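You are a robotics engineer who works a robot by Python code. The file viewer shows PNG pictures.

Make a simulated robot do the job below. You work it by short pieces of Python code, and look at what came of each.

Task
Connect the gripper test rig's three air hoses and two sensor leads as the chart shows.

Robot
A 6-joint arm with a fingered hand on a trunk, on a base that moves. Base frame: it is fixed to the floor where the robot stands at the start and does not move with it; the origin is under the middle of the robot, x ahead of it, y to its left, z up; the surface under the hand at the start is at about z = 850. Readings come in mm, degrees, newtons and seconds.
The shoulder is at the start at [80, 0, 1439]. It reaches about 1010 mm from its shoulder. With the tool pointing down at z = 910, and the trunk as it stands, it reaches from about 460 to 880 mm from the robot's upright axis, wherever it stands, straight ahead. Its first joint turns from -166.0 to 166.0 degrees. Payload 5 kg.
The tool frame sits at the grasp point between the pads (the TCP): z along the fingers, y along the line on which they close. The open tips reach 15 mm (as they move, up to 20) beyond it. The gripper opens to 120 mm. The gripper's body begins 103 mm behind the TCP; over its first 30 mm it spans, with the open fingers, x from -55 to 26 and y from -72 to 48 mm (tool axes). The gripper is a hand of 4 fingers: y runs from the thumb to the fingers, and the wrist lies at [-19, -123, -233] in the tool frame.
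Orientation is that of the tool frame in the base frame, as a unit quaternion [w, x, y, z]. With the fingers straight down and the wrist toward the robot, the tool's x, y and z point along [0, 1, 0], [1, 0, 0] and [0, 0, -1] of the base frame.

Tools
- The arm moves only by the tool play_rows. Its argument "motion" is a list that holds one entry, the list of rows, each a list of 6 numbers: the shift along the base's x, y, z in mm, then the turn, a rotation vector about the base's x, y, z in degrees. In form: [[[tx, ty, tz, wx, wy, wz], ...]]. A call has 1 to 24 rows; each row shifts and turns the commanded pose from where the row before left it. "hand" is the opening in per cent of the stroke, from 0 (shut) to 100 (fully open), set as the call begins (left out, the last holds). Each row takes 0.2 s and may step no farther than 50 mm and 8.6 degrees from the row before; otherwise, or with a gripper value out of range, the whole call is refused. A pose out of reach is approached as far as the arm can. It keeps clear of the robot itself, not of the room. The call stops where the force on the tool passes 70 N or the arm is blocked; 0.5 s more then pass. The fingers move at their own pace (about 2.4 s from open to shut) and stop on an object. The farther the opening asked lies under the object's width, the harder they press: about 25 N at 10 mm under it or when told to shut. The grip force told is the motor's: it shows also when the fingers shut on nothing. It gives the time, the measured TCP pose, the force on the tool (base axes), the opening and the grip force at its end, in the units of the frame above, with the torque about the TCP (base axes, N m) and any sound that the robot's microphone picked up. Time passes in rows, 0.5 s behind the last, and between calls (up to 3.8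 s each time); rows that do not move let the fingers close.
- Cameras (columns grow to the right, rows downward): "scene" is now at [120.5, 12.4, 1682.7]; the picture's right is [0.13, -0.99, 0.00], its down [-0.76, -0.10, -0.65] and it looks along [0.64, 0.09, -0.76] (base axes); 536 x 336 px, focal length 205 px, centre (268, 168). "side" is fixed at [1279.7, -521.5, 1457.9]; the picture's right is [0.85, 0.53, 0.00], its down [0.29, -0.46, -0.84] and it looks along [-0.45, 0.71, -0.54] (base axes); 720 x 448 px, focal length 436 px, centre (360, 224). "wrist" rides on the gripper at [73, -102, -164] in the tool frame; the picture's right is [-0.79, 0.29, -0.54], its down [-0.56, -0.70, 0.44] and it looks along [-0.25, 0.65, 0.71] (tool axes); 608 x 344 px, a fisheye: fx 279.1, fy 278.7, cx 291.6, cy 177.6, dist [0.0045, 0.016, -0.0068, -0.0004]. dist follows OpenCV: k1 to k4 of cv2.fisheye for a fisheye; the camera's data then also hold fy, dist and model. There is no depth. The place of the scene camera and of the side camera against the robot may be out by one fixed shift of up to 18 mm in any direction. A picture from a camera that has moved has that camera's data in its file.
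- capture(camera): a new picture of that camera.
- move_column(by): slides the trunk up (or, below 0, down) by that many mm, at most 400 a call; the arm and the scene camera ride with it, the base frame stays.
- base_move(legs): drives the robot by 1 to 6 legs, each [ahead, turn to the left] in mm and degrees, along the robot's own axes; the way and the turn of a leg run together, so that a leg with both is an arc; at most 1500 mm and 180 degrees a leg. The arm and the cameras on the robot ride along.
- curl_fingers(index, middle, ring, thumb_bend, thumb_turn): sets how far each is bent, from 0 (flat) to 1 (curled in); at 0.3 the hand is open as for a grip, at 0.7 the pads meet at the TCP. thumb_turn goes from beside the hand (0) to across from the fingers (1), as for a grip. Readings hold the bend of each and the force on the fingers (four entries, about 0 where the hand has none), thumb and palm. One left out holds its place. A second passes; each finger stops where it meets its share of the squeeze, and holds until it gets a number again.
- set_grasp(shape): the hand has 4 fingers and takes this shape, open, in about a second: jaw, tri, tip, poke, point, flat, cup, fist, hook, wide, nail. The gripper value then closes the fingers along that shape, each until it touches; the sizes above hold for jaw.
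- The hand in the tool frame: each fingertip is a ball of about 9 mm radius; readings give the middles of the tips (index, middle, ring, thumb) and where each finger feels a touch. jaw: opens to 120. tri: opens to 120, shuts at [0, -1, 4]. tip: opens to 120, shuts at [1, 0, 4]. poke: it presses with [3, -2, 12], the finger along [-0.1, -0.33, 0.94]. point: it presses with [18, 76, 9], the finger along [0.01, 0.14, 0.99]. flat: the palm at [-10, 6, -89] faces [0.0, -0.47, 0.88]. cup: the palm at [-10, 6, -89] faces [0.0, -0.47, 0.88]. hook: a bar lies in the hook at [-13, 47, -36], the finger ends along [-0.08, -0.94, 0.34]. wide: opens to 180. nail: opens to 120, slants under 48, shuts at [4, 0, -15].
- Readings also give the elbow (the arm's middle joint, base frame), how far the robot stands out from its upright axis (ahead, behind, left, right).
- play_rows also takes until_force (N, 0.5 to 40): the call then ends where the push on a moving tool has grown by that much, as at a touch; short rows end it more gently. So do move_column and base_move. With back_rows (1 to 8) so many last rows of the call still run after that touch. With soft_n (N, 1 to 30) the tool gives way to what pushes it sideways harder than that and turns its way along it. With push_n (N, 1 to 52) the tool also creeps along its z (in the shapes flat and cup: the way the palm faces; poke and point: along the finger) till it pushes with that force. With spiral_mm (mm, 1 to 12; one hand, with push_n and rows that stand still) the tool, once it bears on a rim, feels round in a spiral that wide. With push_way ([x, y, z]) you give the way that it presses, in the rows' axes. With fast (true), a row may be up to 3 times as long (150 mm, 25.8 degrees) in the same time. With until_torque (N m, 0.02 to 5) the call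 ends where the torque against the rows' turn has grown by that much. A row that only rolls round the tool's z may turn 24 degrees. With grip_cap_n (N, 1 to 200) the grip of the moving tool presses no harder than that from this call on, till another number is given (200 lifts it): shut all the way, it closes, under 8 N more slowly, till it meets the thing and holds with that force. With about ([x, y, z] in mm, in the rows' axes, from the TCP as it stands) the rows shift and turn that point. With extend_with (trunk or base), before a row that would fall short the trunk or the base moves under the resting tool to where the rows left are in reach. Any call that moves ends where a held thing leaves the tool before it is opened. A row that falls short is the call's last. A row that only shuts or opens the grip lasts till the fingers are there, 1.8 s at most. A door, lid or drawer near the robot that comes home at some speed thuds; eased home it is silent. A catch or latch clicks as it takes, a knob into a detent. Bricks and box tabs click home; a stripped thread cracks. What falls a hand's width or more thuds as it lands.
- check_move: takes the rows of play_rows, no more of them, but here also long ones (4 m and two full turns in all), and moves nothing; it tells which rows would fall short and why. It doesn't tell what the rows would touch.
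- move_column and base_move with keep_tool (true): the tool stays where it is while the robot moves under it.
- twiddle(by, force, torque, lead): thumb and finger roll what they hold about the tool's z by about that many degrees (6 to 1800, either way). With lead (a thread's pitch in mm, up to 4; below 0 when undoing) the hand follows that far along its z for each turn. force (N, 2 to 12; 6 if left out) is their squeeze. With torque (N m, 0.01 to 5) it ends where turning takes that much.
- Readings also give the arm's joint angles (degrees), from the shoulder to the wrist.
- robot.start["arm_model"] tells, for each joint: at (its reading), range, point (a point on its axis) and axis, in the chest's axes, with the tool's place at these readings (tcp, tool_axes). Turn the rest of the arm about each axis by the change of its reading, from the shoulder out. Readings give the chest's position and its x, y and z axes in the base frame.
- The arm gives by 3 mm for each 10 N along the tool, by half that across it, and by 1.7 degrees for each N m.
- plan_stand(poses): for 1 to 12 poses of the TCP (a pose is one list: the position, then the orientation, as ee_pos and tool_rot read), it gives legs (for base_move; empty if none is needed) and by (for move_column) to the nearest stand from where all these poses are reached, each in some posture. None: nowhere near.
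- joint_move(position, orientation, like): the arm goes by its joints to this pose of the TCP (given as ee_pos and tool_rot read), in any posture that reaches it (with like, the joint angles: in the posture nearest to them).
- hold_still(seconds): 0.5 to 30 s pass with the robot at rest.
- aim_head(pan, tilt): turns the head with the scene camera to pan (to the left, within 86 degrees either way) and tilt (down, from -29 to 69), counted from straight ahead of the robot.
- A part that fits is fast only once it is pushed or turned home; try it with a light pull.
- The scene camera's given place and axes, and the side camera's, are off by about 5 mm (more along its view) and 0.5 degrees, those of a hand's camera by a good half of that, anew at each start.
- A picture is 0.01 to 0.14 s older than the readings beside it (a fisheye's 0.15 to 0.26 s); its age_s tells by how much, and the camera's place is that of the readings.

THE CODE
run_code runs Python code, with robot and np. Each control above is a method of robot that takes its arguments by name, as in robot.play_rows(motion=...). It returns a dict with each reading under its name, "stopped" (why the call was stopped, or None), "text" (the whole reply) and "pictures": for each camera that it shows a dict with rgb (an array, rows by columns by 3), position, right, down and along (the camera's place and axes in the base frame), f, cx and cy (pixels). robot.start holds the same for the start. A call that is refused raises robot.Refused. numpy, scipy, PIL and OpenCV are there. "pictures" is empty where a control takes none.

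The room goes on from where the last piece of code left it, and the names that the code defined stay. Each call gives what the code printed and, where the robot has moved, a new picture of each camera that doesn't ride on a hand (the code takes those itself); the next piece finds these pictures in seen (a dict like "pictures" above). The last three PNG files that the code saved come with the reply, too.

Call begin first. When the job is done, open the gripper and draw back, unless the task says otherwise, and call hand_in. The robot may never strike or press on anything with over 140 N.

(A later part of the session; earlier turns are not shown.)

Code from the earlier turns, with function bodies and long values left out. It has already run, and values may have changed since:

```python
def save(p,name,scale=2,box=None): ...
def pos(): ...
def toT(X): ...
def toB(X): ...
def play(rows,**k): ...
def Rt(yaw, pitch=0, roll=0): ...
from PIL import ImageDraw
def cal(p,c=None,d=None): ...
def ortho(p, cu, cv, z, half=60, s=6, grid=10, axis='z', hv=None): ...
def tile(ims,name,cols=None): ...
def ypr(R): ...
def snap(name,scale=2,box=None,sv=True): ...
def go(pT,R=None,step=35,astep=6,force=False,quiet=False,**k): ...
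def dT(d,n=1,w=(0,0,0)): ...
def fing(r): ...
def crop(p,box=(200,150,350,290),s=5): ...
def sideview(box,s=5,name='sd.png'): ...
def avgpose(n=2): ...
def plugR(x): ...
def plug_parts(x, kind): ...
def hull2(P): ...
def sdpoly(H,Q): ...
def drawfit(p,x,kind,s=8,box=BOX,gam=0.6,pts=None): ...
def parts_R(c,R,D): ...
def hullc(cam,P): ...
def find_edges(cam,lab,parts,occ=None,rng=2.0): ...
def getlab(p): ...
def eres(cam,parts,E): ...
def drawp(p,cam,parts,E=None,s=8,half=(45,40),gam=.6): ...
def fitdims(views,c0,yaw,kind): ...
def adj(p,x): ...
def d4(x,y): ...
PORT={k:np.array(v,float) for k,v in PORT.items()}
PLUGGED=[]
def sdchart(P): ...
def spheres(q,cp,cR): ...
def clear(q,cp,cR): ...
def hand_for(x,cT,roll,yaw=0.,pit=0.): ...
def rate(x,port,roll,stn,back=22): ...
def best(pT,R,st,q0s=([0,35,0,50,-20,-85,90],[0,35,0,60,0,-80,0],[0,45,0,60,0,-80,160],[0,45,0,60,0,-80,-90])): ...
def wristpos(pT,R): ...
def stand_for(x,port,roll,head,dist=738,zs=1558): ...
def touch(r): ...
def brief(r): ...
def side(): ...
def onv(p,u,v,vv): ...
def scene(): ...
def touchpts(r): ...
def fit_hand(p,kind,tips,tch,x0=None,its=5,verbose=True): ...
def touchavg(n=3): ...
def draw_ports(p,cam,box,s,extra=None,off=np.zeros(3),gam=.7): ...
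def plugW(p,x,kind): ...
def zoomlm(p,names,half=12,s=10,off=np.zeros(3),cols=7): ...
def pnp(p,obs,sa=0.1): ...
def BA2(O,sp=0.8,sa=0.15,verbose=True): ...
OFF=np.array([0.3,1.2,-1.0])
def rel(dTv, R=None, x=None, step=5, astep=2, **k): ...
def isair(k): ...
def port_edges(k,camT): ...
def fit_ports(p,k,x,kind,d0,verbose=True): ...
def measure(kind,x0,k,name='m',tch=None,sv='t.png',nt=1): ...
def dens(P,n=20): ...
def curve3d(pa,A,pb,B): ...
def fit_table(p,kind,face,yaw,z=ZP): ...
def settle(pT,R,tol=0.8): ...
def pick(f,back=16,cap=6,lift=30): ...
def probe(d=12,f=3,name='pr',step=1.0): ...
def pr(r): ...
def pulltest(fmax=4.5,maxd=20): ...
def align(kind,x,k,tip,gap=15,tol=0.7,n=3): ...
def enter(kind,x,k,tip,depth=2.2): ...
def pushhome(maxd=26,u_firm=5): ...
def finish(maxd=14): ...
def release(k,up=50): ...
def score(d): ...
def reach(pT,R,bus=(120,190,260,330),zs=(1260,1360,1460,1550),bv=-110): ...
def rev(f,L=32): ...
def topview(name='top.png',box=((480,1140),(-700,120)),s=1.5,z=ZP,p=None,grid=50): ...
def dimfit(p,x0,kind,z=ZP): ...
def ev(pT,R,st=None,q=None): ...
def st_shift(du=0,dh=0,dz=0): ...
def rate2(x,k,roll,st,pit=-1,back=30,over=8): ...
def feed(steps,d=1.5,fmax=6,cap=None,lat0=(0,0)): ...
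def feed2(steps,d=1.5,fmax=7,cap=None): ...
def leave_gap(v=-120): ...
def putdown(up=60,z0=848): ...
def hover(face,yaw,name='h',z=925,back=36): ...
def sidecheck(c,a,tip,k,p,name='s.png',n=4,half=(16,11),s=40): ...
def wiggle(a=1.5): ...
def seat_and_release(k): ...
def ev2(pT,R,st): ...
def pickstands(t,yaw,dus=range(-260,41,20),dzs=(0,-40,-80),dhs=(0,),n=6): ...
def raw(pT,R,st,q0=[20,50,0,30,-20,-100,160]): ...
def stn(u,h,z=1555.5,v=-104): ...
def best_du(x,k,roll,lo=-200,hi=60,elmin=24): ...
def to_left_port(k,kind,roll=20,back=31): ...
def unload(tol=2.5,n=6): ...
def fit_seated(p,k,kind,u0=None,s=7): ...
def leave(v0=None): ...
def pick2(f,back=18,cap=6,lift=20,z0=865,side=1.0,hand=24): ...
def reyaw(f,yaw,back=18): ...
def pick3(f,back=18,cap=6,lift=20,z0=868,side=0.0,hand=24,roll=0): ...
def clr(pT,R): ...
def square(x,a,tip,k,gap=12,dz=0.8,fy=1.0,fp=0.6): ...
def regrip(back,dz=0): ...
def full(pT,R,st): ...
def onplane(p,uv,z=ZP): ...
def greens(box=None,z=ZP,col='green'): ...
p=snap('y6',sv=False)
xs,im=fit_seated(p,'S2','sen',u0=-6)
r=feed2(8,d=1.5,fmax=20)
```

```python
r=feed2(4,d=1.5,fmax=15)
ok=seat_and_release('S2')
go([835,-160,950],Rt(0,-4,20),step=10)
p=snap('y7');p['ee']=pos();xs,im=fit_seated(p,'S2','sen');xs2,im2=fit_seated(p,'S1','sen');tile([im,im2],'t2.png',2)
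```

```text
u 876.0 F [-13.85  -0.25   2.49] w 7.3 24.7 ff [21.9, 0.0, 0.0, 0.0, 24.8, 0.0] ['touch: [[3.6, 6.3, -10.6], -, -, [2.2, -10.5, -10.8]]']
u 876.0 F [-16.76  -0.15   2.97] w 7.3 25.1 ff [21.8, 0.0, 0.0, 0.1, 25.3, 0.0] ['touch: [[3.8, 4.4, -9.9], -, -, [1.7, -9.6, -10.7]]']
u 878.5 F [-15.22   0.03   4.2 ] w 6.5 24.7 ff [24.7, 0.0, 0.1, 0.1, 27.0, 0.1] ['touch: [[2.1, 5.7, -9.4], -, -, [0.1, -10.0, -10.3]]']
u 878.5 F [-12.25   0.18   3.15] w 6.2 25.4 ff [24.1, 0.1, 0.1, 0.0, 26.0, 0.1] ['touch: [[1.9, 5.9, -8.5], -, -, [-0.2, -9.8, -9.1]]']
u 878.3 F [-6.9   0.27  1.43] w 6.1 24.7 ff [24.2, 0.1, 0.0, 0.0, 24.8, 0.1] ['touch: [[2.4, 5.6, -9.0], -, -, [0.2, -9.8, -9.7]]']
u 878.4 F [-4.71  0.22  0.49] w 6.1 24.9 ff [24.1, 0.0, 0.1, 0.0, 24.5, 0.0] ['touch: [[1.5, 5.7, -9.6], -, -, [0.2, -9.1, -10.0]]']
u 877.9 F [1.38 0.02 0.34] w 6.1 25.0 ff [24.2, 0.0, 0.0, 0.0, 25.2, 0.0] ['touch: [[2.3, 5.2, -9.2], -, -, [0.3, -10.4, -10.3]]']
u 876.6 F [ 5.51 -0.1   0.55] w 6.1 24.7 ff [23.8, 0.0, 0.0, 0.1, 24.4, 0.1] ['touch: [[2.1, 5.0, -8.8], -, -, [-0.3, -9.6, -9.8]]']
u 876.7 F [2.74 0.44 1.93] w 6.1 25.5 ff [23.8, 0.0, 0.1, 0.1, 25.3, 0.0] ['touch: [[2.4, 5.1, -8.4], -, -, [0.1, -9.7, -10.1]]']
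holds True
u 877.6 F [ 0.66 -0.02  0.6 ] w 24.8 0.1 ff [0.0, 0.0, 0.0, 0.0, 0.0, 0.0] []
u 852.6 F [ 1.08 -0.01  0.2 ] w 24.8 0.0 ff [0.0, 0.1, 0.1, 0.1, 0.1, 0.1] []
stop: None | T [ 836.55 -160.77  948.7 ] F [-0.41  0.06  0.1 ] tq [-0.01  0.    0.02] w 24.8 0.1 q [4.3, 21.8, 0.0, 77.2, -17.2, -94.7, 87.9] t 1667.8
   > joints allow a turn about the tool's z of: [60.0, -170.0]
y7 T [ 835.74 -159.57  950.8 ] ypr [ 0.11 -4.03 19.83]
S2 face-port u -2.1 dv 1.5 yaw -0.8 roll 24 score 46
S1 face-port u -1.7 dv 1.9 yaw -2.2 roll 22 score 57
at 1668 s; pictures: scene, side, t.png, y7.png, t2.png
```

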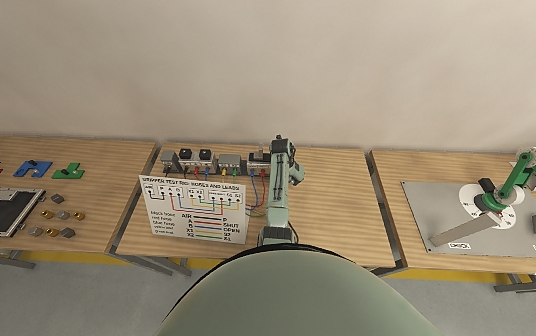

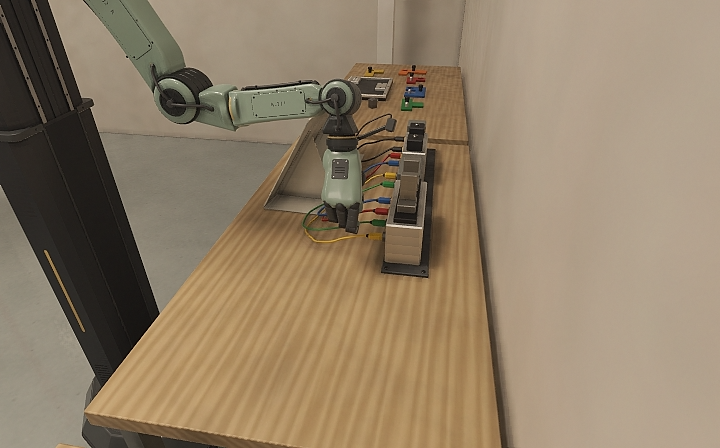

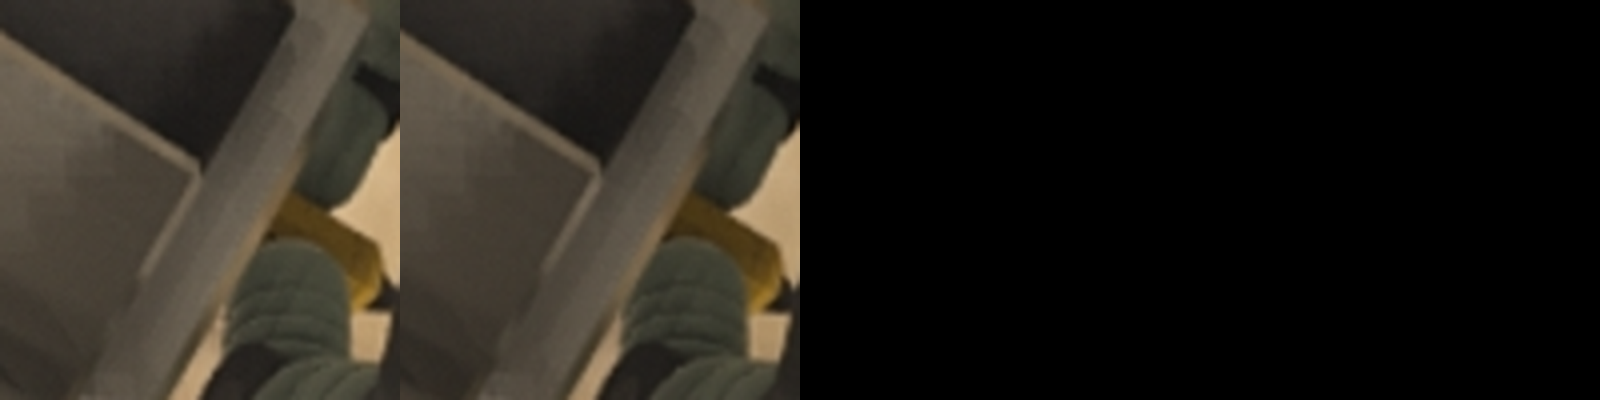

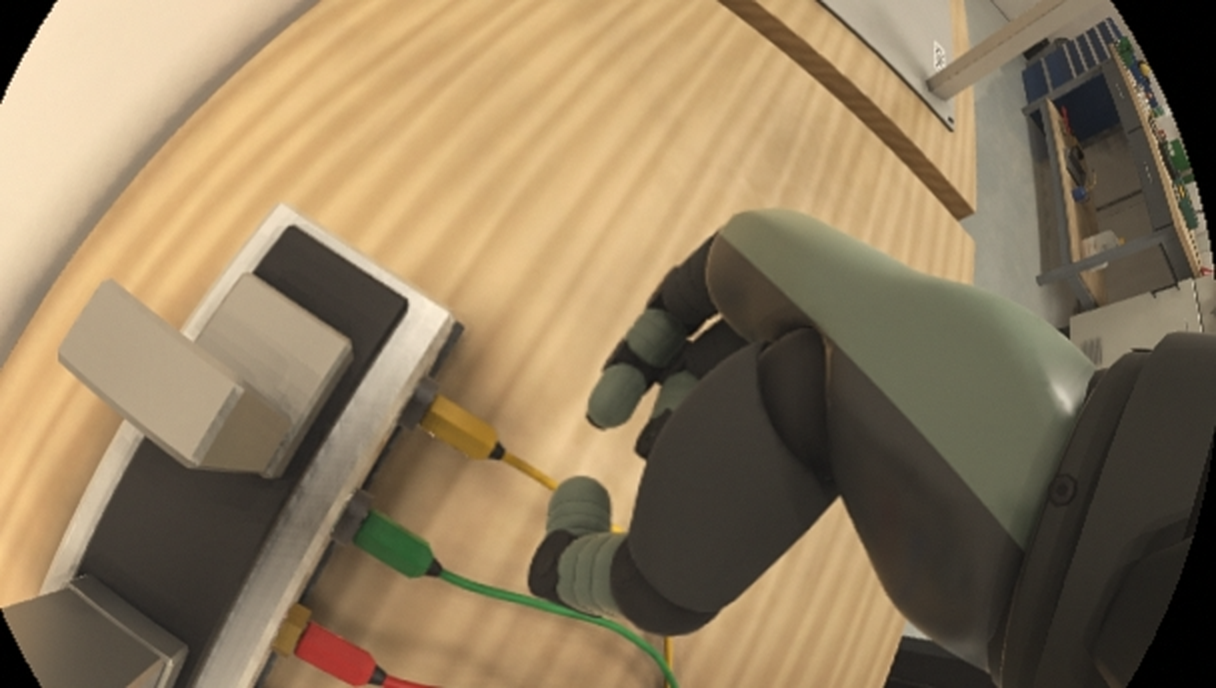

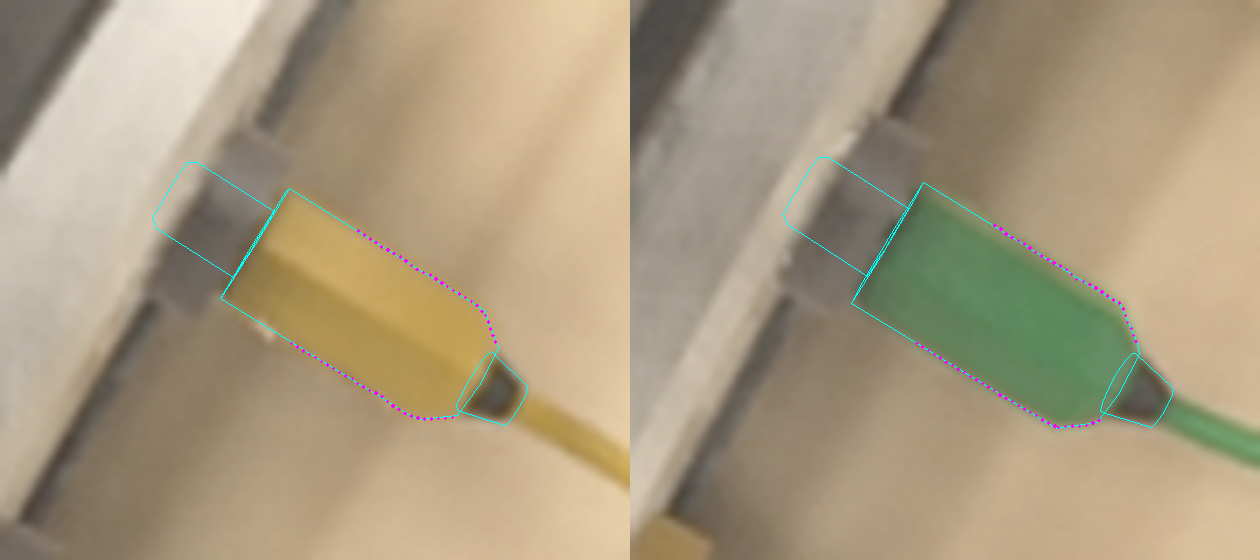

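```python
def repush(k,kind,roll,yaw=-3,fmax=19,back=24.0):
    xg=np.array([back,-2.5,-9.5,yaw,0,0]);pT,R=hand_for(xg,PORT[k]-OFF+[-1.5,1.0,0],roll,pit=0)
    sv=list(PLUGGED);PLUGGED.remove(k)
    try:
        up=pT+toT(R@np.array([0,0,-30.]))
        go(up,R,step=10,quiet=True,hand=21);settle(up,R);go(pT,R,step=4,until_force=4)
    finally: PLUGGED[:]=sv
    p=snap('rp0',sv=False);p['ee']=pos();fit_seated(p,k,kind)
    r=play([[0]*6]*6,hand=0,grip_cap_n=14);pr(r)
    r=play([[0]*6]*4,hand=0,grip_cap_n=40);m=pr(r)
    for i in range(2):
        lat=np.clip(0.4*m[1:],-1,1)*(np.abs(m[1:])>0.6);r=play(dT([0,*lat],1)+[[0]*6]*3);m=pr(r)
    r=feed2(9,d=1.7,fmax=fmax)
    p=snap('rp1',sv=False);p['ee']=pos();fit_seated(p,k,kind)
    unload(tol=5)
    r=play([[0]*6]*4,hand=20,grip_cap_n=200);pr(r)
    r=play(dT([-8,0,10],3)+dT([-16,0,45],6));pr(r)
repush('S2','sen',26)
go([835,-160,950],Rt(0,-4,20),step=10,quiet=True)
p=snap('y8',sv=False);p['ee']=pos();xs,im=fit_seated(p,'S2','sen');xs2,im2=fit_seated(p,'S1','sen');tile([im,im2],'t2.png',2)
```

```text
stop: None | T [ 871.45 -154.66  900.2 ] F [-0.33  0.25 -0.4 ] tq [ 0.01 -0.01 -0.06] w 24.8 0.1 q [6.3, 33.0, 0.0, 51.0, -10.9, -85.0, 89.8] t 1671.8
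   > joints allow a turn about the tool's z of: [20.0, -130.0]
rp0 T [ 872.13 -154.09  900.04] ypr [-3.26  1.26 26.18]
S2 face-port u -2.3 dv 1.0 yaw -0.3 roll 20 score 45
u 871.8 F [-0.44 -0.57  0.47] w 7.2 14.2 ff [13.1, 0.0, 0.1, 0.1, 12.7, 0.0] ['touch: [[2.5, 5.3, -8.6], -, -, [-0.6, -10.7, -9.1]]']
u 873.4 F [-1.7  -2.19  1.11] w 5.9 24.8 ff [25.3, 0.0, 0.0, 0.0, 22.9, 0.0] ['touch: [[3.8, 5.3, -7.8], -, -, [-0.2, -10.5, -9.2]]']
u 873.2 F [-0.89 -3.    1.59] w 5.7 24.9 ff [25.3, 0.0, 0.1, 0.1, 22.2, 0.0] ['touch: [[4.5, 5.2, -8.2], -, -, [-0.6, -10.0, -8.6]]']
u 873.2 F [-2.68  0.57  1.19] w 5.4 25.3 ff [24.0, 0.0, 0.0, 0.0, 24.4, 0.1] ['touch: [[3.7, 5.5, -7.8], -, -, [1.7, -10.6, -7.9]]']
u 873.3 F [-4.97  1.32  1.33] w 5.4 24.5 ff [22.8, 0.1, 0.1, 0.0, 26.0, 0.0] ['touch: [[3.6, 4.4, -7.4], -, -, [2.3, -10.8, -9.9]]']
u 872.5 F [-8.83  1.15  0.78] w 5.0 25.1 ff [22.4, 0.1, 0.0, 0.0, 25.5, 0.1] ['touch: [[4.5, 4.1, -7.6], -, -, [2.2, -11.2, -8.8]]']
u 872.5 F [-11.28   0.38   0.51] w 5.1 25.0 ff [23.1, 0.0, 0.1, 0.0, 25.2, 0.0] ['touch: [[3.7, 3.8, -7.9], -, -, [2.0, -9.4, -9.0]]']
u 872.2 F [-15.73   1.38   4.07] w 5.1 25.1 ff [23.2, 0.1, 0.1, 0.1, 27.3, 0.1] ['touch: [[3.3, 4.1, -9.5], -, -, [1.1, -10.8, -8.9]]']
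u 875.0 F [-16.02  -0.28   1.53] w 5.7 25.6 ff [26.2, 0.0, 0.0, 0.1, 27.0, 0.0] ['touch: [[1.7, 4.8, -7.3], -, -, [-2.0, -10.2, -9.4]]']
u 875.4 F [-16.02  -0.68   0.41] w 5.7 25.5 ff [25.8, 0.0, 0.0, 0.1, 26.5, 0.0] ['touch: [[0.1, 4.8, -8.0], -, -, [-2.7, -10.5, -9.0]]']
u 876.1 F [-17.54   0.73   0.92] w 5.7 24.9 ff [24.6, 0.1, 0.0, 0.0, 27.5, 0.0] ['touch: [[1.5, 4.9, -7.6], -, -, [-2.3, -9.9, -8.6]]']
u 876.6 F [-19.26  -0.83  -0.71] w 5.6 25.1 ff [25.5, 0.1, 0.0, 0.0, 26.9, 0.0] ['touch: [[1.5, 4.6, -7.7], -, -, [-3.2, -10.3, -8.6]]']
rp1 T [ 876.14 -154.07  901.37] ypr [-3.88  2.   25.87]
S2 face-port u -2.7 dv 1.4 yaw 0.3 roll 19 score 32
u 876.5 F [-14.65  -0.74  -1.38] w 5.6 25.2 ff [26.5, 0.0, 0.1, 0.0, 26.3, 0.1] ['touch: [[1.6, 5.3, -7.6], -, -, [-3.9, -9.7, -9.4]]']
u 876.5 F [-10.55  -0.41  -0.86] w 5.7 24.6 ff [26.7, 0.0, 0.0, 0.0, 26.3, 0.1] ['touch: [[2.0, 5.6, -7.1], -, -, [-3.0, -9.0, -9.0]]']
u 876.7 F [-4.97 -1.15 -2.29] w 5.7 25.1 ff [27.4, 0.1, 0.0, 0.0, 25.3, 0.0] ['touch: [[1.1, 5.1, -9.1], -, -, [-3.1, -10.0, -9.0]]']
u 876.7 F [-0.82 -0.35  0.01] w 25.4 0.1 ff [0.0, 0.1, 0.0, 0.0, 0.0, 0.1] []
u 852.8 F [-0.91  0.16  0.2 ] w 25.3 0.0 ff [0.0, 0.1, 0.0, 0.1, 0.0, 0.0] []
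y8 T [ 835.16 -161.16  948.67] ypr [-0.17 -4.12 20.04]
S2 face-port u -1.7 dv 1.1 yaw -0.1 roll 27 score 47
S1 face-port u -1.5 dv 1.8 yaw -2.1 roll 22 score 56
at 1698 s; pictures: scene, side, t.png, t2.png
```

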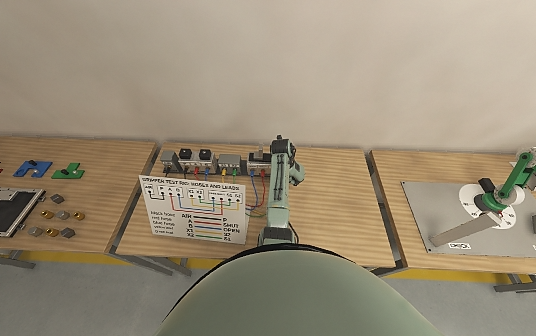

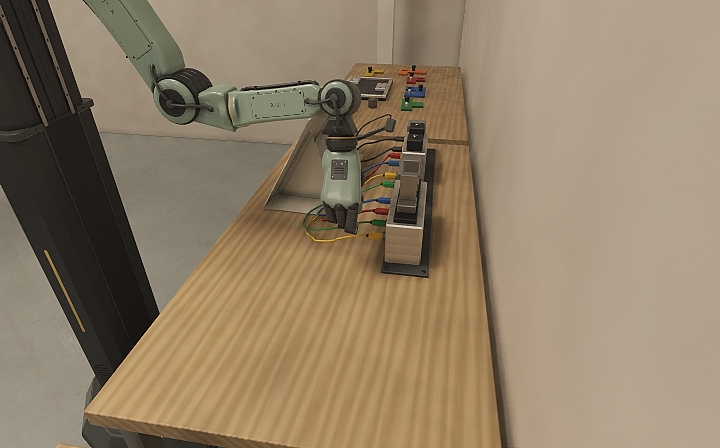

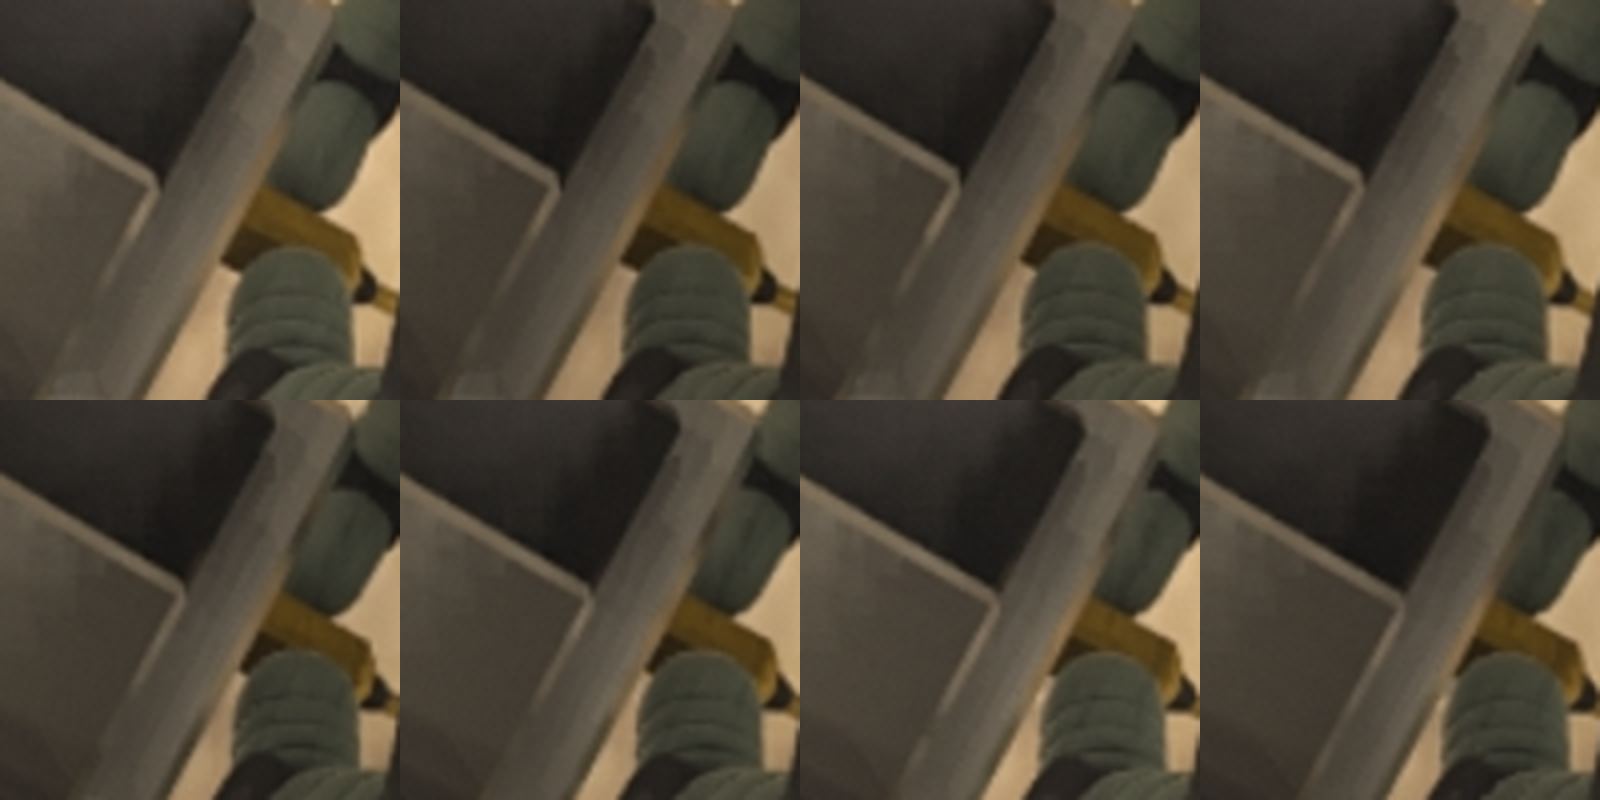

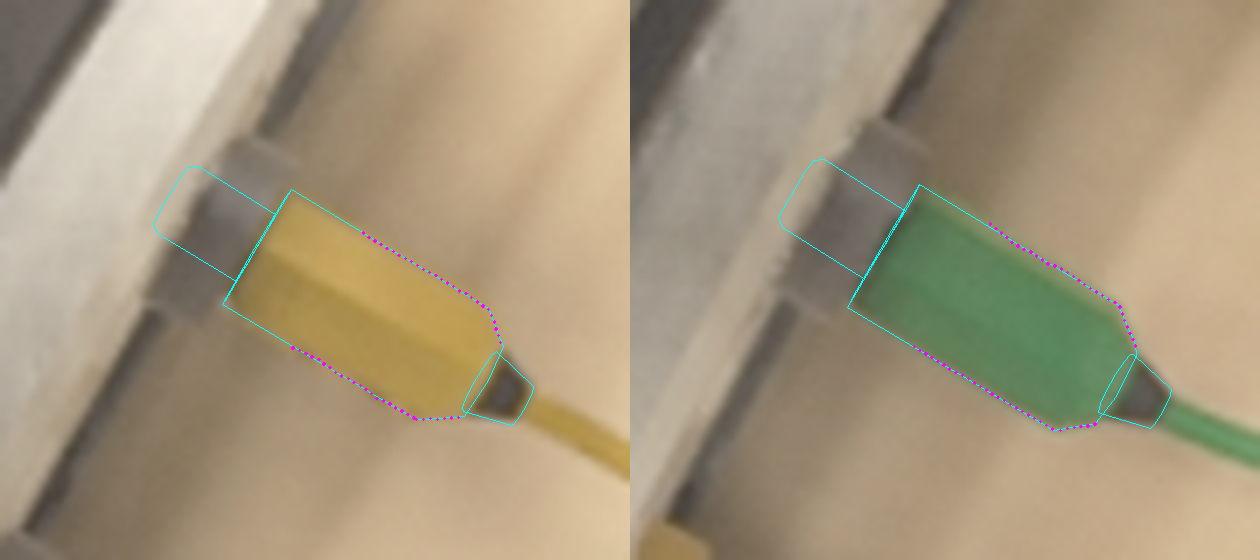

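```python
Rm=Rt(0,-5,20)
for du in (0,40,80,120):
    print(du,[(v,ev([838,v,985],Rm,st_shift(du))) for v in (-45,130,270,380)])
```

```text
0 [(-45, {'lim': 12, 'el': 80, 'q6': -102, 'chart': (55, 'fore'), 'rig': 62}), (130, {'lim': 13, 'el': 65, 'q6': -101, 'chart': (63, 'fore'), 'rig': 67}), (270, {'lim': 25, 'el': 31, 'q6': -89, 'chart': (60, 'palm'), 'rig': 61}), (380, None)]
40 [(-45, {'lim': 9, 'el': 89, 'q6': -105, 'chart': (49, 'fore'), 'rig': 62}), (130, {'lim': 8, 'el': 75, 'q6': -106, 'chart': (53, 'fore'), 'rig': 67}), (270, {'lim': 16, 'el': 49, 'q6': -98, 'chart': (60, 'palm'), 'rig': 61}), (380, None)]
80 [(-45, {'lim': 7, 'el': 97, 'q6': -107, 'chart': (44, 'fore'), 'rig': 62}), (130, {'lim': 5, 'el': 83, 'q6': -109, 'chart': (44, 'fore'), 'rig': 67}), (270, {'lim': 10, 'el': 61, 'q6': -104, 'chart': (60, 'palm'), 'rig': 61}), (380, None)]
120 [(-45, {'lim': 5, 'el': 104, 'q6': -109, 'chart': (41, 'fore'), 'rig': 62}), (130, {'lim': 2, 'el': 91, 'q6': -112, 'chart': (36, 'fore'), 'rig': 67}), (270, {'lim': 6, 'el': 70, 'q6': -108, 'chart': (53, 'fore'), 'rig': 61}), (380, {'lim': 18, 'el': 38, 'q6': -96, 'chart': (53, 'palm'), 'rig': 61})]
at 1698 s; pictures: none, as the robot has not moved
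```

```python
KIND=dict(AIR='blk',P='blk',A='air',B='air',X1='sen',X2='sen',OPEN='air',SHUT='air',S1='sen',S2='sen')
GAP={}
def gapview(p,k):
    p['ee']=pos();xs,_=fit_seated(p,k,KIND[k])
    cam=adj(cal(p),np.r_[toB(toT(p['ee']-p['tp'])/2+OFF),0,0,0])
    im=ortho(cam,PORT[k][0]-12,PORT[k][1],PORT[k][2],half=28,s=7,grid=1000);ImageDraw.Draw(im).text((5,5),k,fill=(255,255,255));GAP[k]=im
for v,ks in ((-140,('S2','S1')),(-35,('SHUT','OPEN')),(115,('X2','X1')),(255,('B','A'))):
    go([841,v,975],Rm,step=22,quiet=True);p=snap('sv%d'%v,sv=False)
    for k in ks: gapview(p,k)
tile([GAP[k] for k in ('A','B','X1','X2','OPEN','SHUT','S1','S2')],'t.png',4);save(p,'t2.png')
```

```text
sv-140 T [ 840.5  -141.    975.39] ypr [-0.04 -4.43 19.98]
S2 face-port u -2.0 dv 1.7 yaw 2.4 roll 27 score 39
S1 face-port u -2.2 dv 2.0 yaw -2.5 roll 36 score 46
sv-35 T [840.84 -33.37 974.42] ypr [ 0.21 -5.03 20.1 ]
SHUT face-port u -1.3 dv 0.6 yaw -0.5 roll 37 score 42
OPEN face-port u -0.9 dv 0.9 yaw 1.2 roll 37 score 46
sv115 T [840.13 115.16 974.06] ypr [-0.45 -5.15 20.  ]
X2 face-port u -2.0 dv -0.7 yaw -0.5 roll 20 score 43
X1 face-port u -1.7 dv -1.0 yaw -0.9 roll 13 score 41
sv255 T [844.04 255.17 974.34] ypr [-0.   -5.22 19.77]
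B face-port u -0.4 dv -1.1 yaw -0.2 roll 18 score 42
A face-port u 0.1 dv -1.0 yaw 0.3 roll 21 score 44
at 1706 s; pictures: scene, side, t.png, t2.png
```

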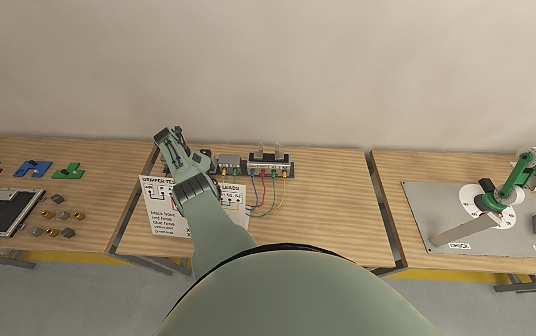

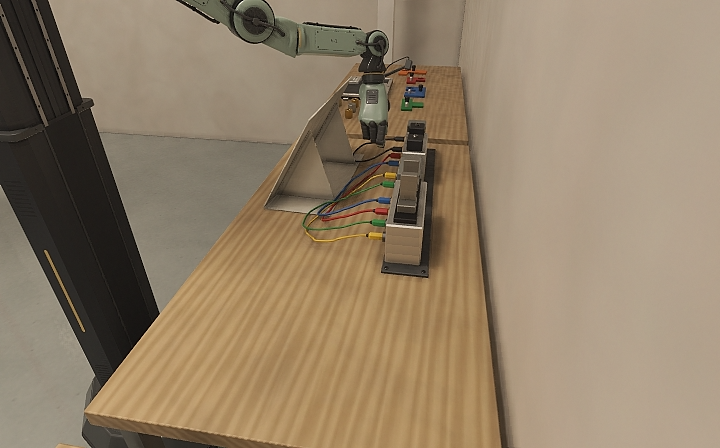

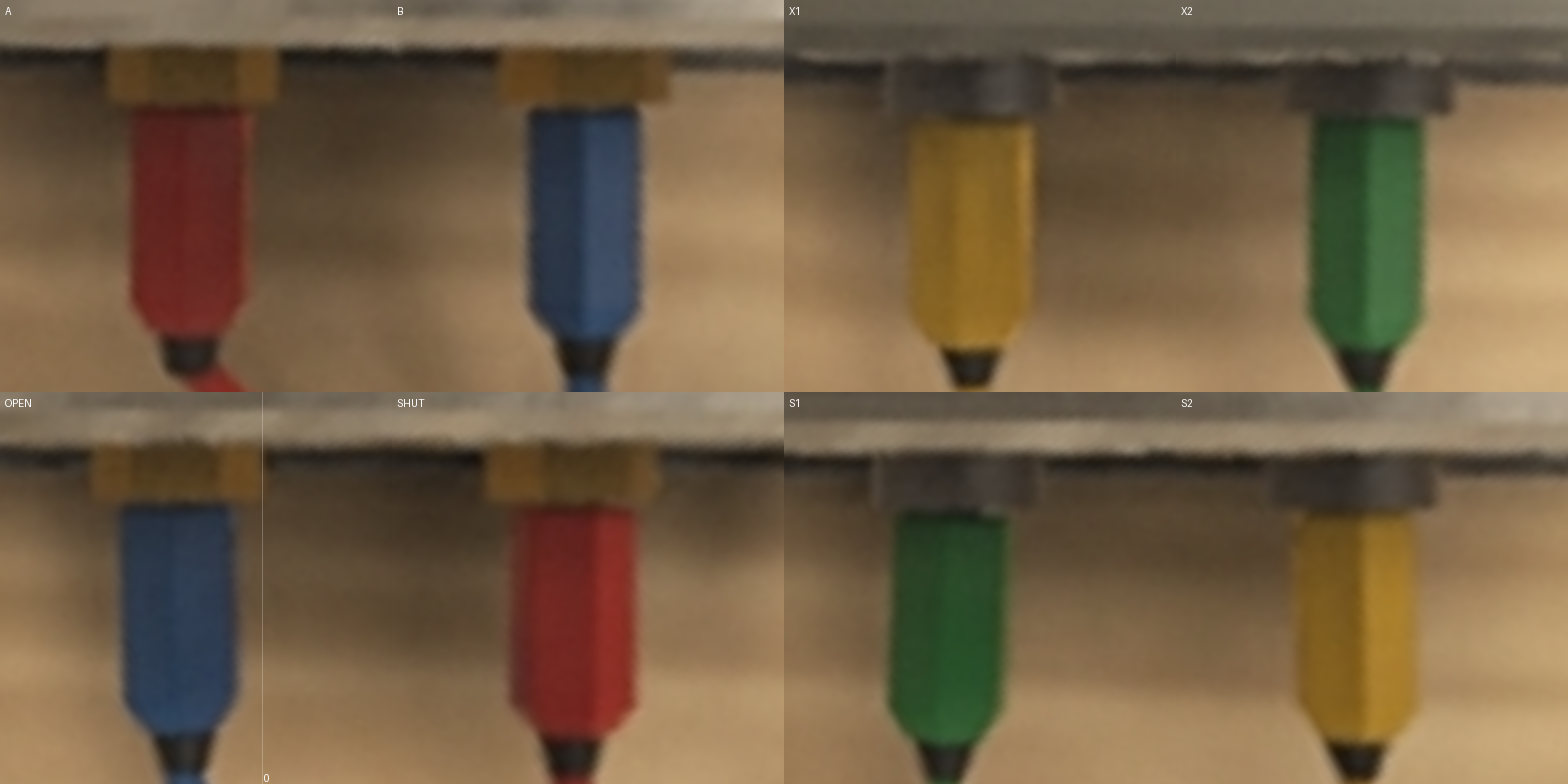

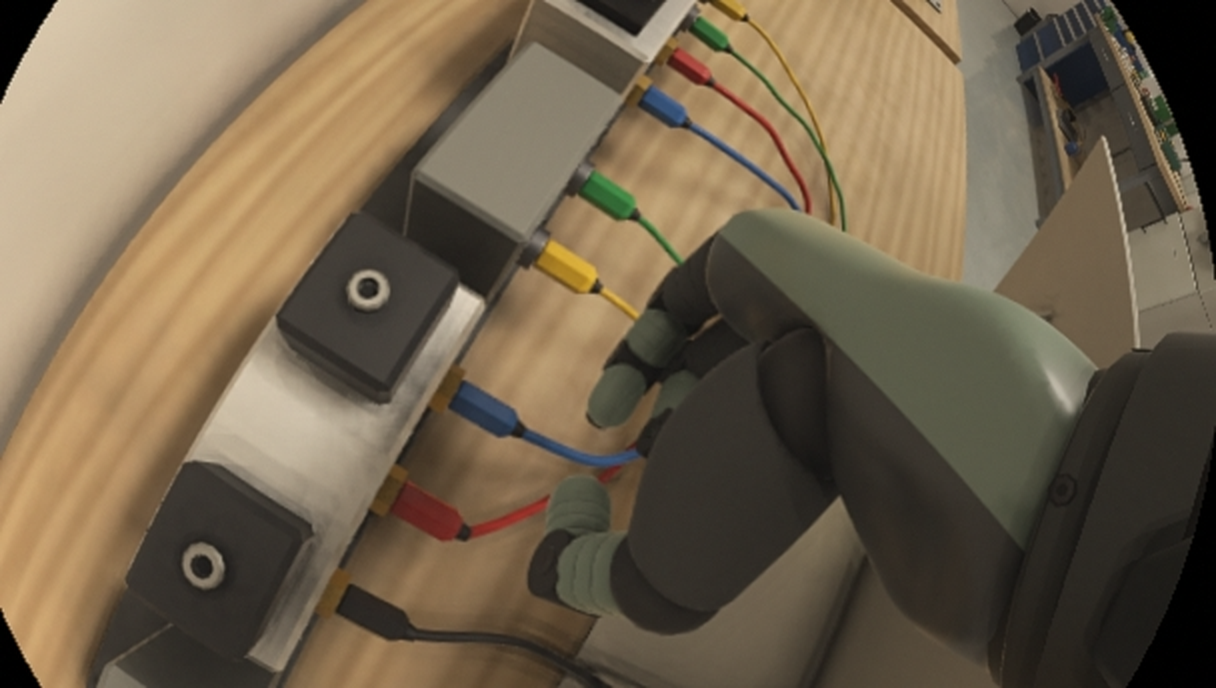

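```python
r=leave()
print(r if not isinstance(r,dict) else r.get('text'))
```

```text
None
at 1712 s; pictures: scene, side
```

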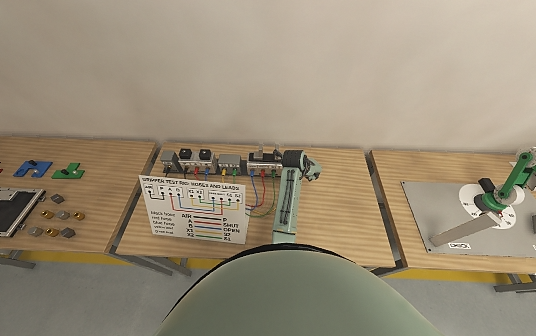

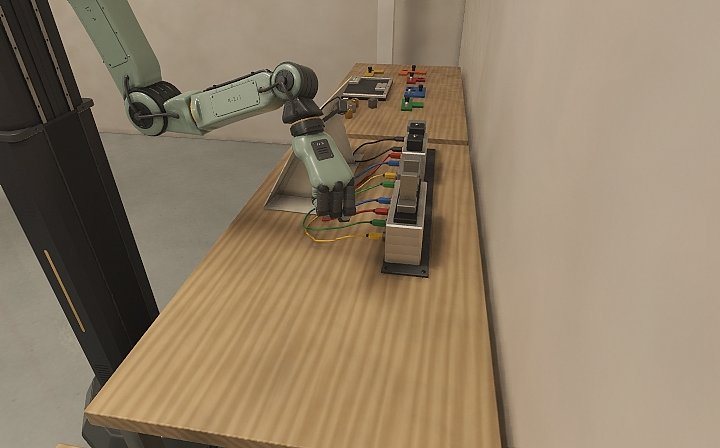

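```python
r=go([720,-330,1060],Rt(30),step=25,quiet=False,hand=100)
r=robot.hold_still(seconds=3)
print(r['text'])
from PIL import Image
s=robot.capture(camera='side')['pictures']['side']['rgb']
Image.fromarray(s[100:290,250:460]).resize((1050,950),Image.LANCZOS).save('final_side.png')
s=robot.capture(camera='scene')['pictures']['scene']['rgb']
Image.fromarray(s[130:260,125:315]).resize((1140,780),Image.LANCZOS).save('final_scene.png')
```

```text
stop: None | T [ 719.57 -330.31 1058.6 ] F [ 0.83 -0.34 -0.6 ] tq [ 0.03 -0.01 -0.04] w 114.6 0.0 q [21.5, 5.6, 0.0, 114.3, -23.2, -90.3, 35.0] t 1714.1
   > joints allow a turn about the tool's z of: [50.0, -120.0]
time_s: 1717.1
ee_pos: [791.1, -29.9, 1058.7]
tool_rot: [-0.001, 0.898, 0.44, 0.001]
ft_force: [0.5, -0.2, 0.0]
mean force: [0.02, -0.08, 0.19]
wrist_torque: [-0.05, -0.02, -0.01]
grip_width: 114.6
finger_force: 0.1
shape: nail
bend: [0.3, 0.93, 0.95, 0.34, 0.97]
finger forces: [0.0, 0.0, 0.1, 0.0, 0.1, 0.0]
fingertips: [[0.2, 67.6, 3.2], [-10.4, -4.1, -55.7], [-32.3, -9.8, -65.0], [0.5, -70.1, 2.3]]
joint angles: [21.5, 5.6, 0.0, 114.3, -23.2, -90.3, 35.0]
elbow: [368.7, 10.7, 1156.5]
trunk travel left (down, up): [-836.0, 4.0]
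robot x, y, heading: [219.0, -28.4, 25.0]
stands out: [566.0, 296.0, 338.0, 338.0]
chest position: [219.3, -28.8, 1557.3]
chest axes: [[0.9065, 0.4221, 0.0], [-0.4221, 0.9065, 0.0001], [0.0001, 0.0, 1.0]]
head pan, tilt: [-0.1, 55.0]
at 1717 s; pictures: scene, side, final_side.png, final_scene.png
```

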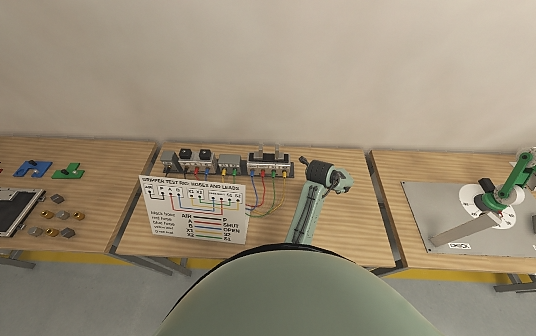

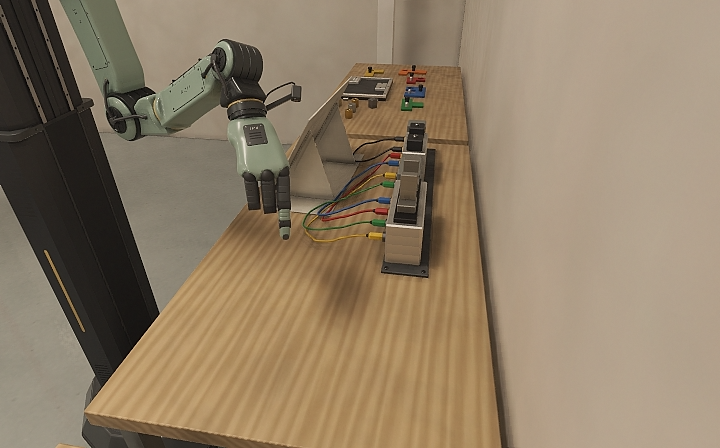

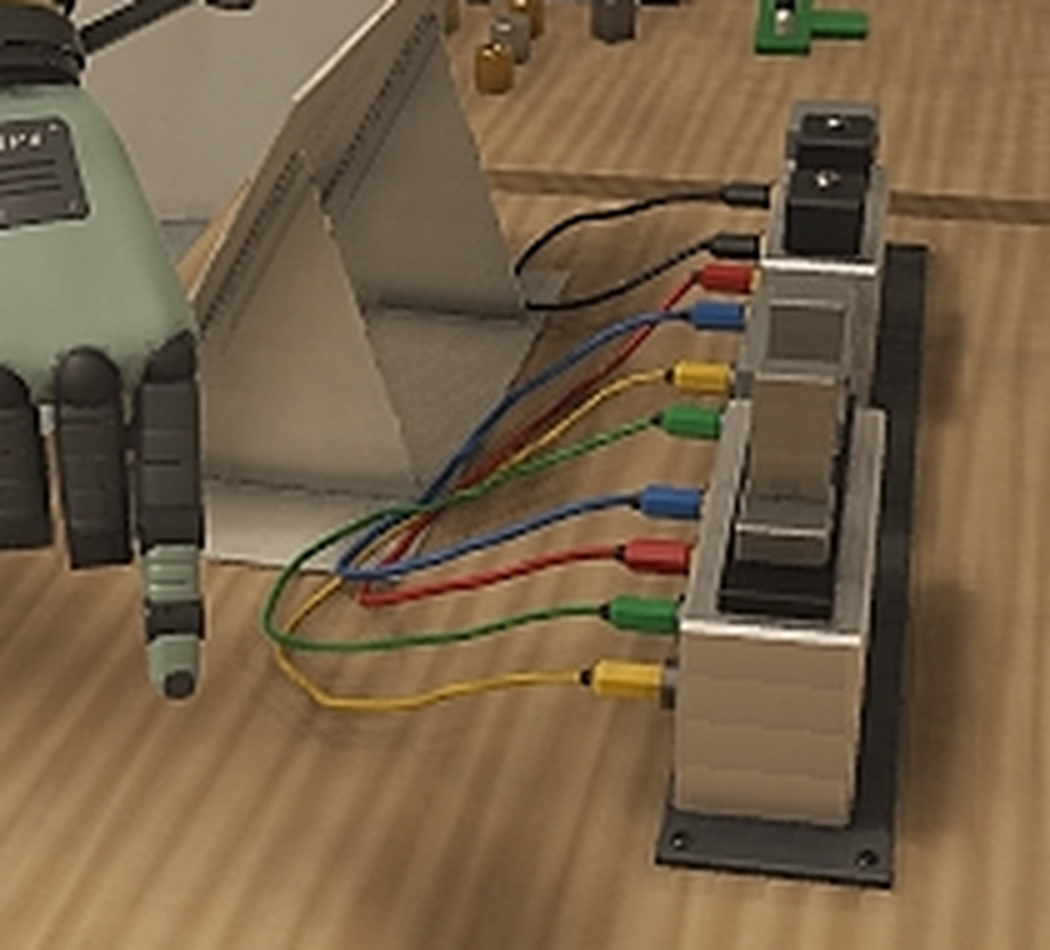

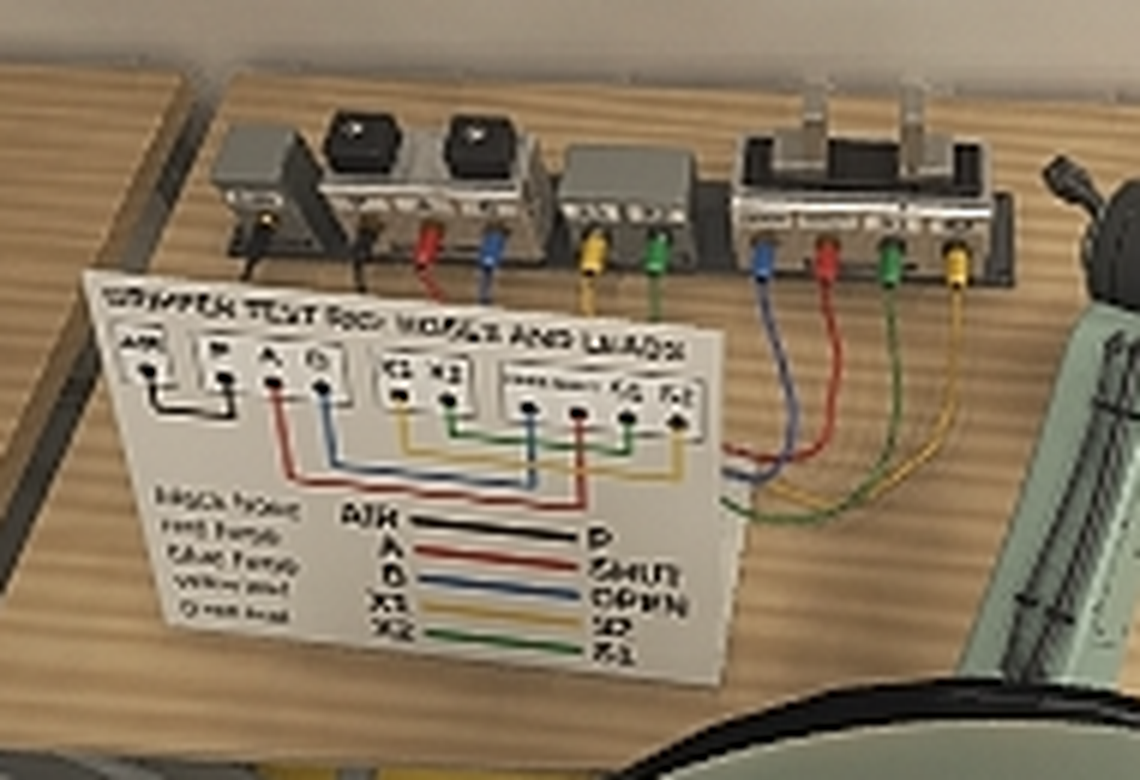

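Request:
hand_in()

```text
Handed in.
```

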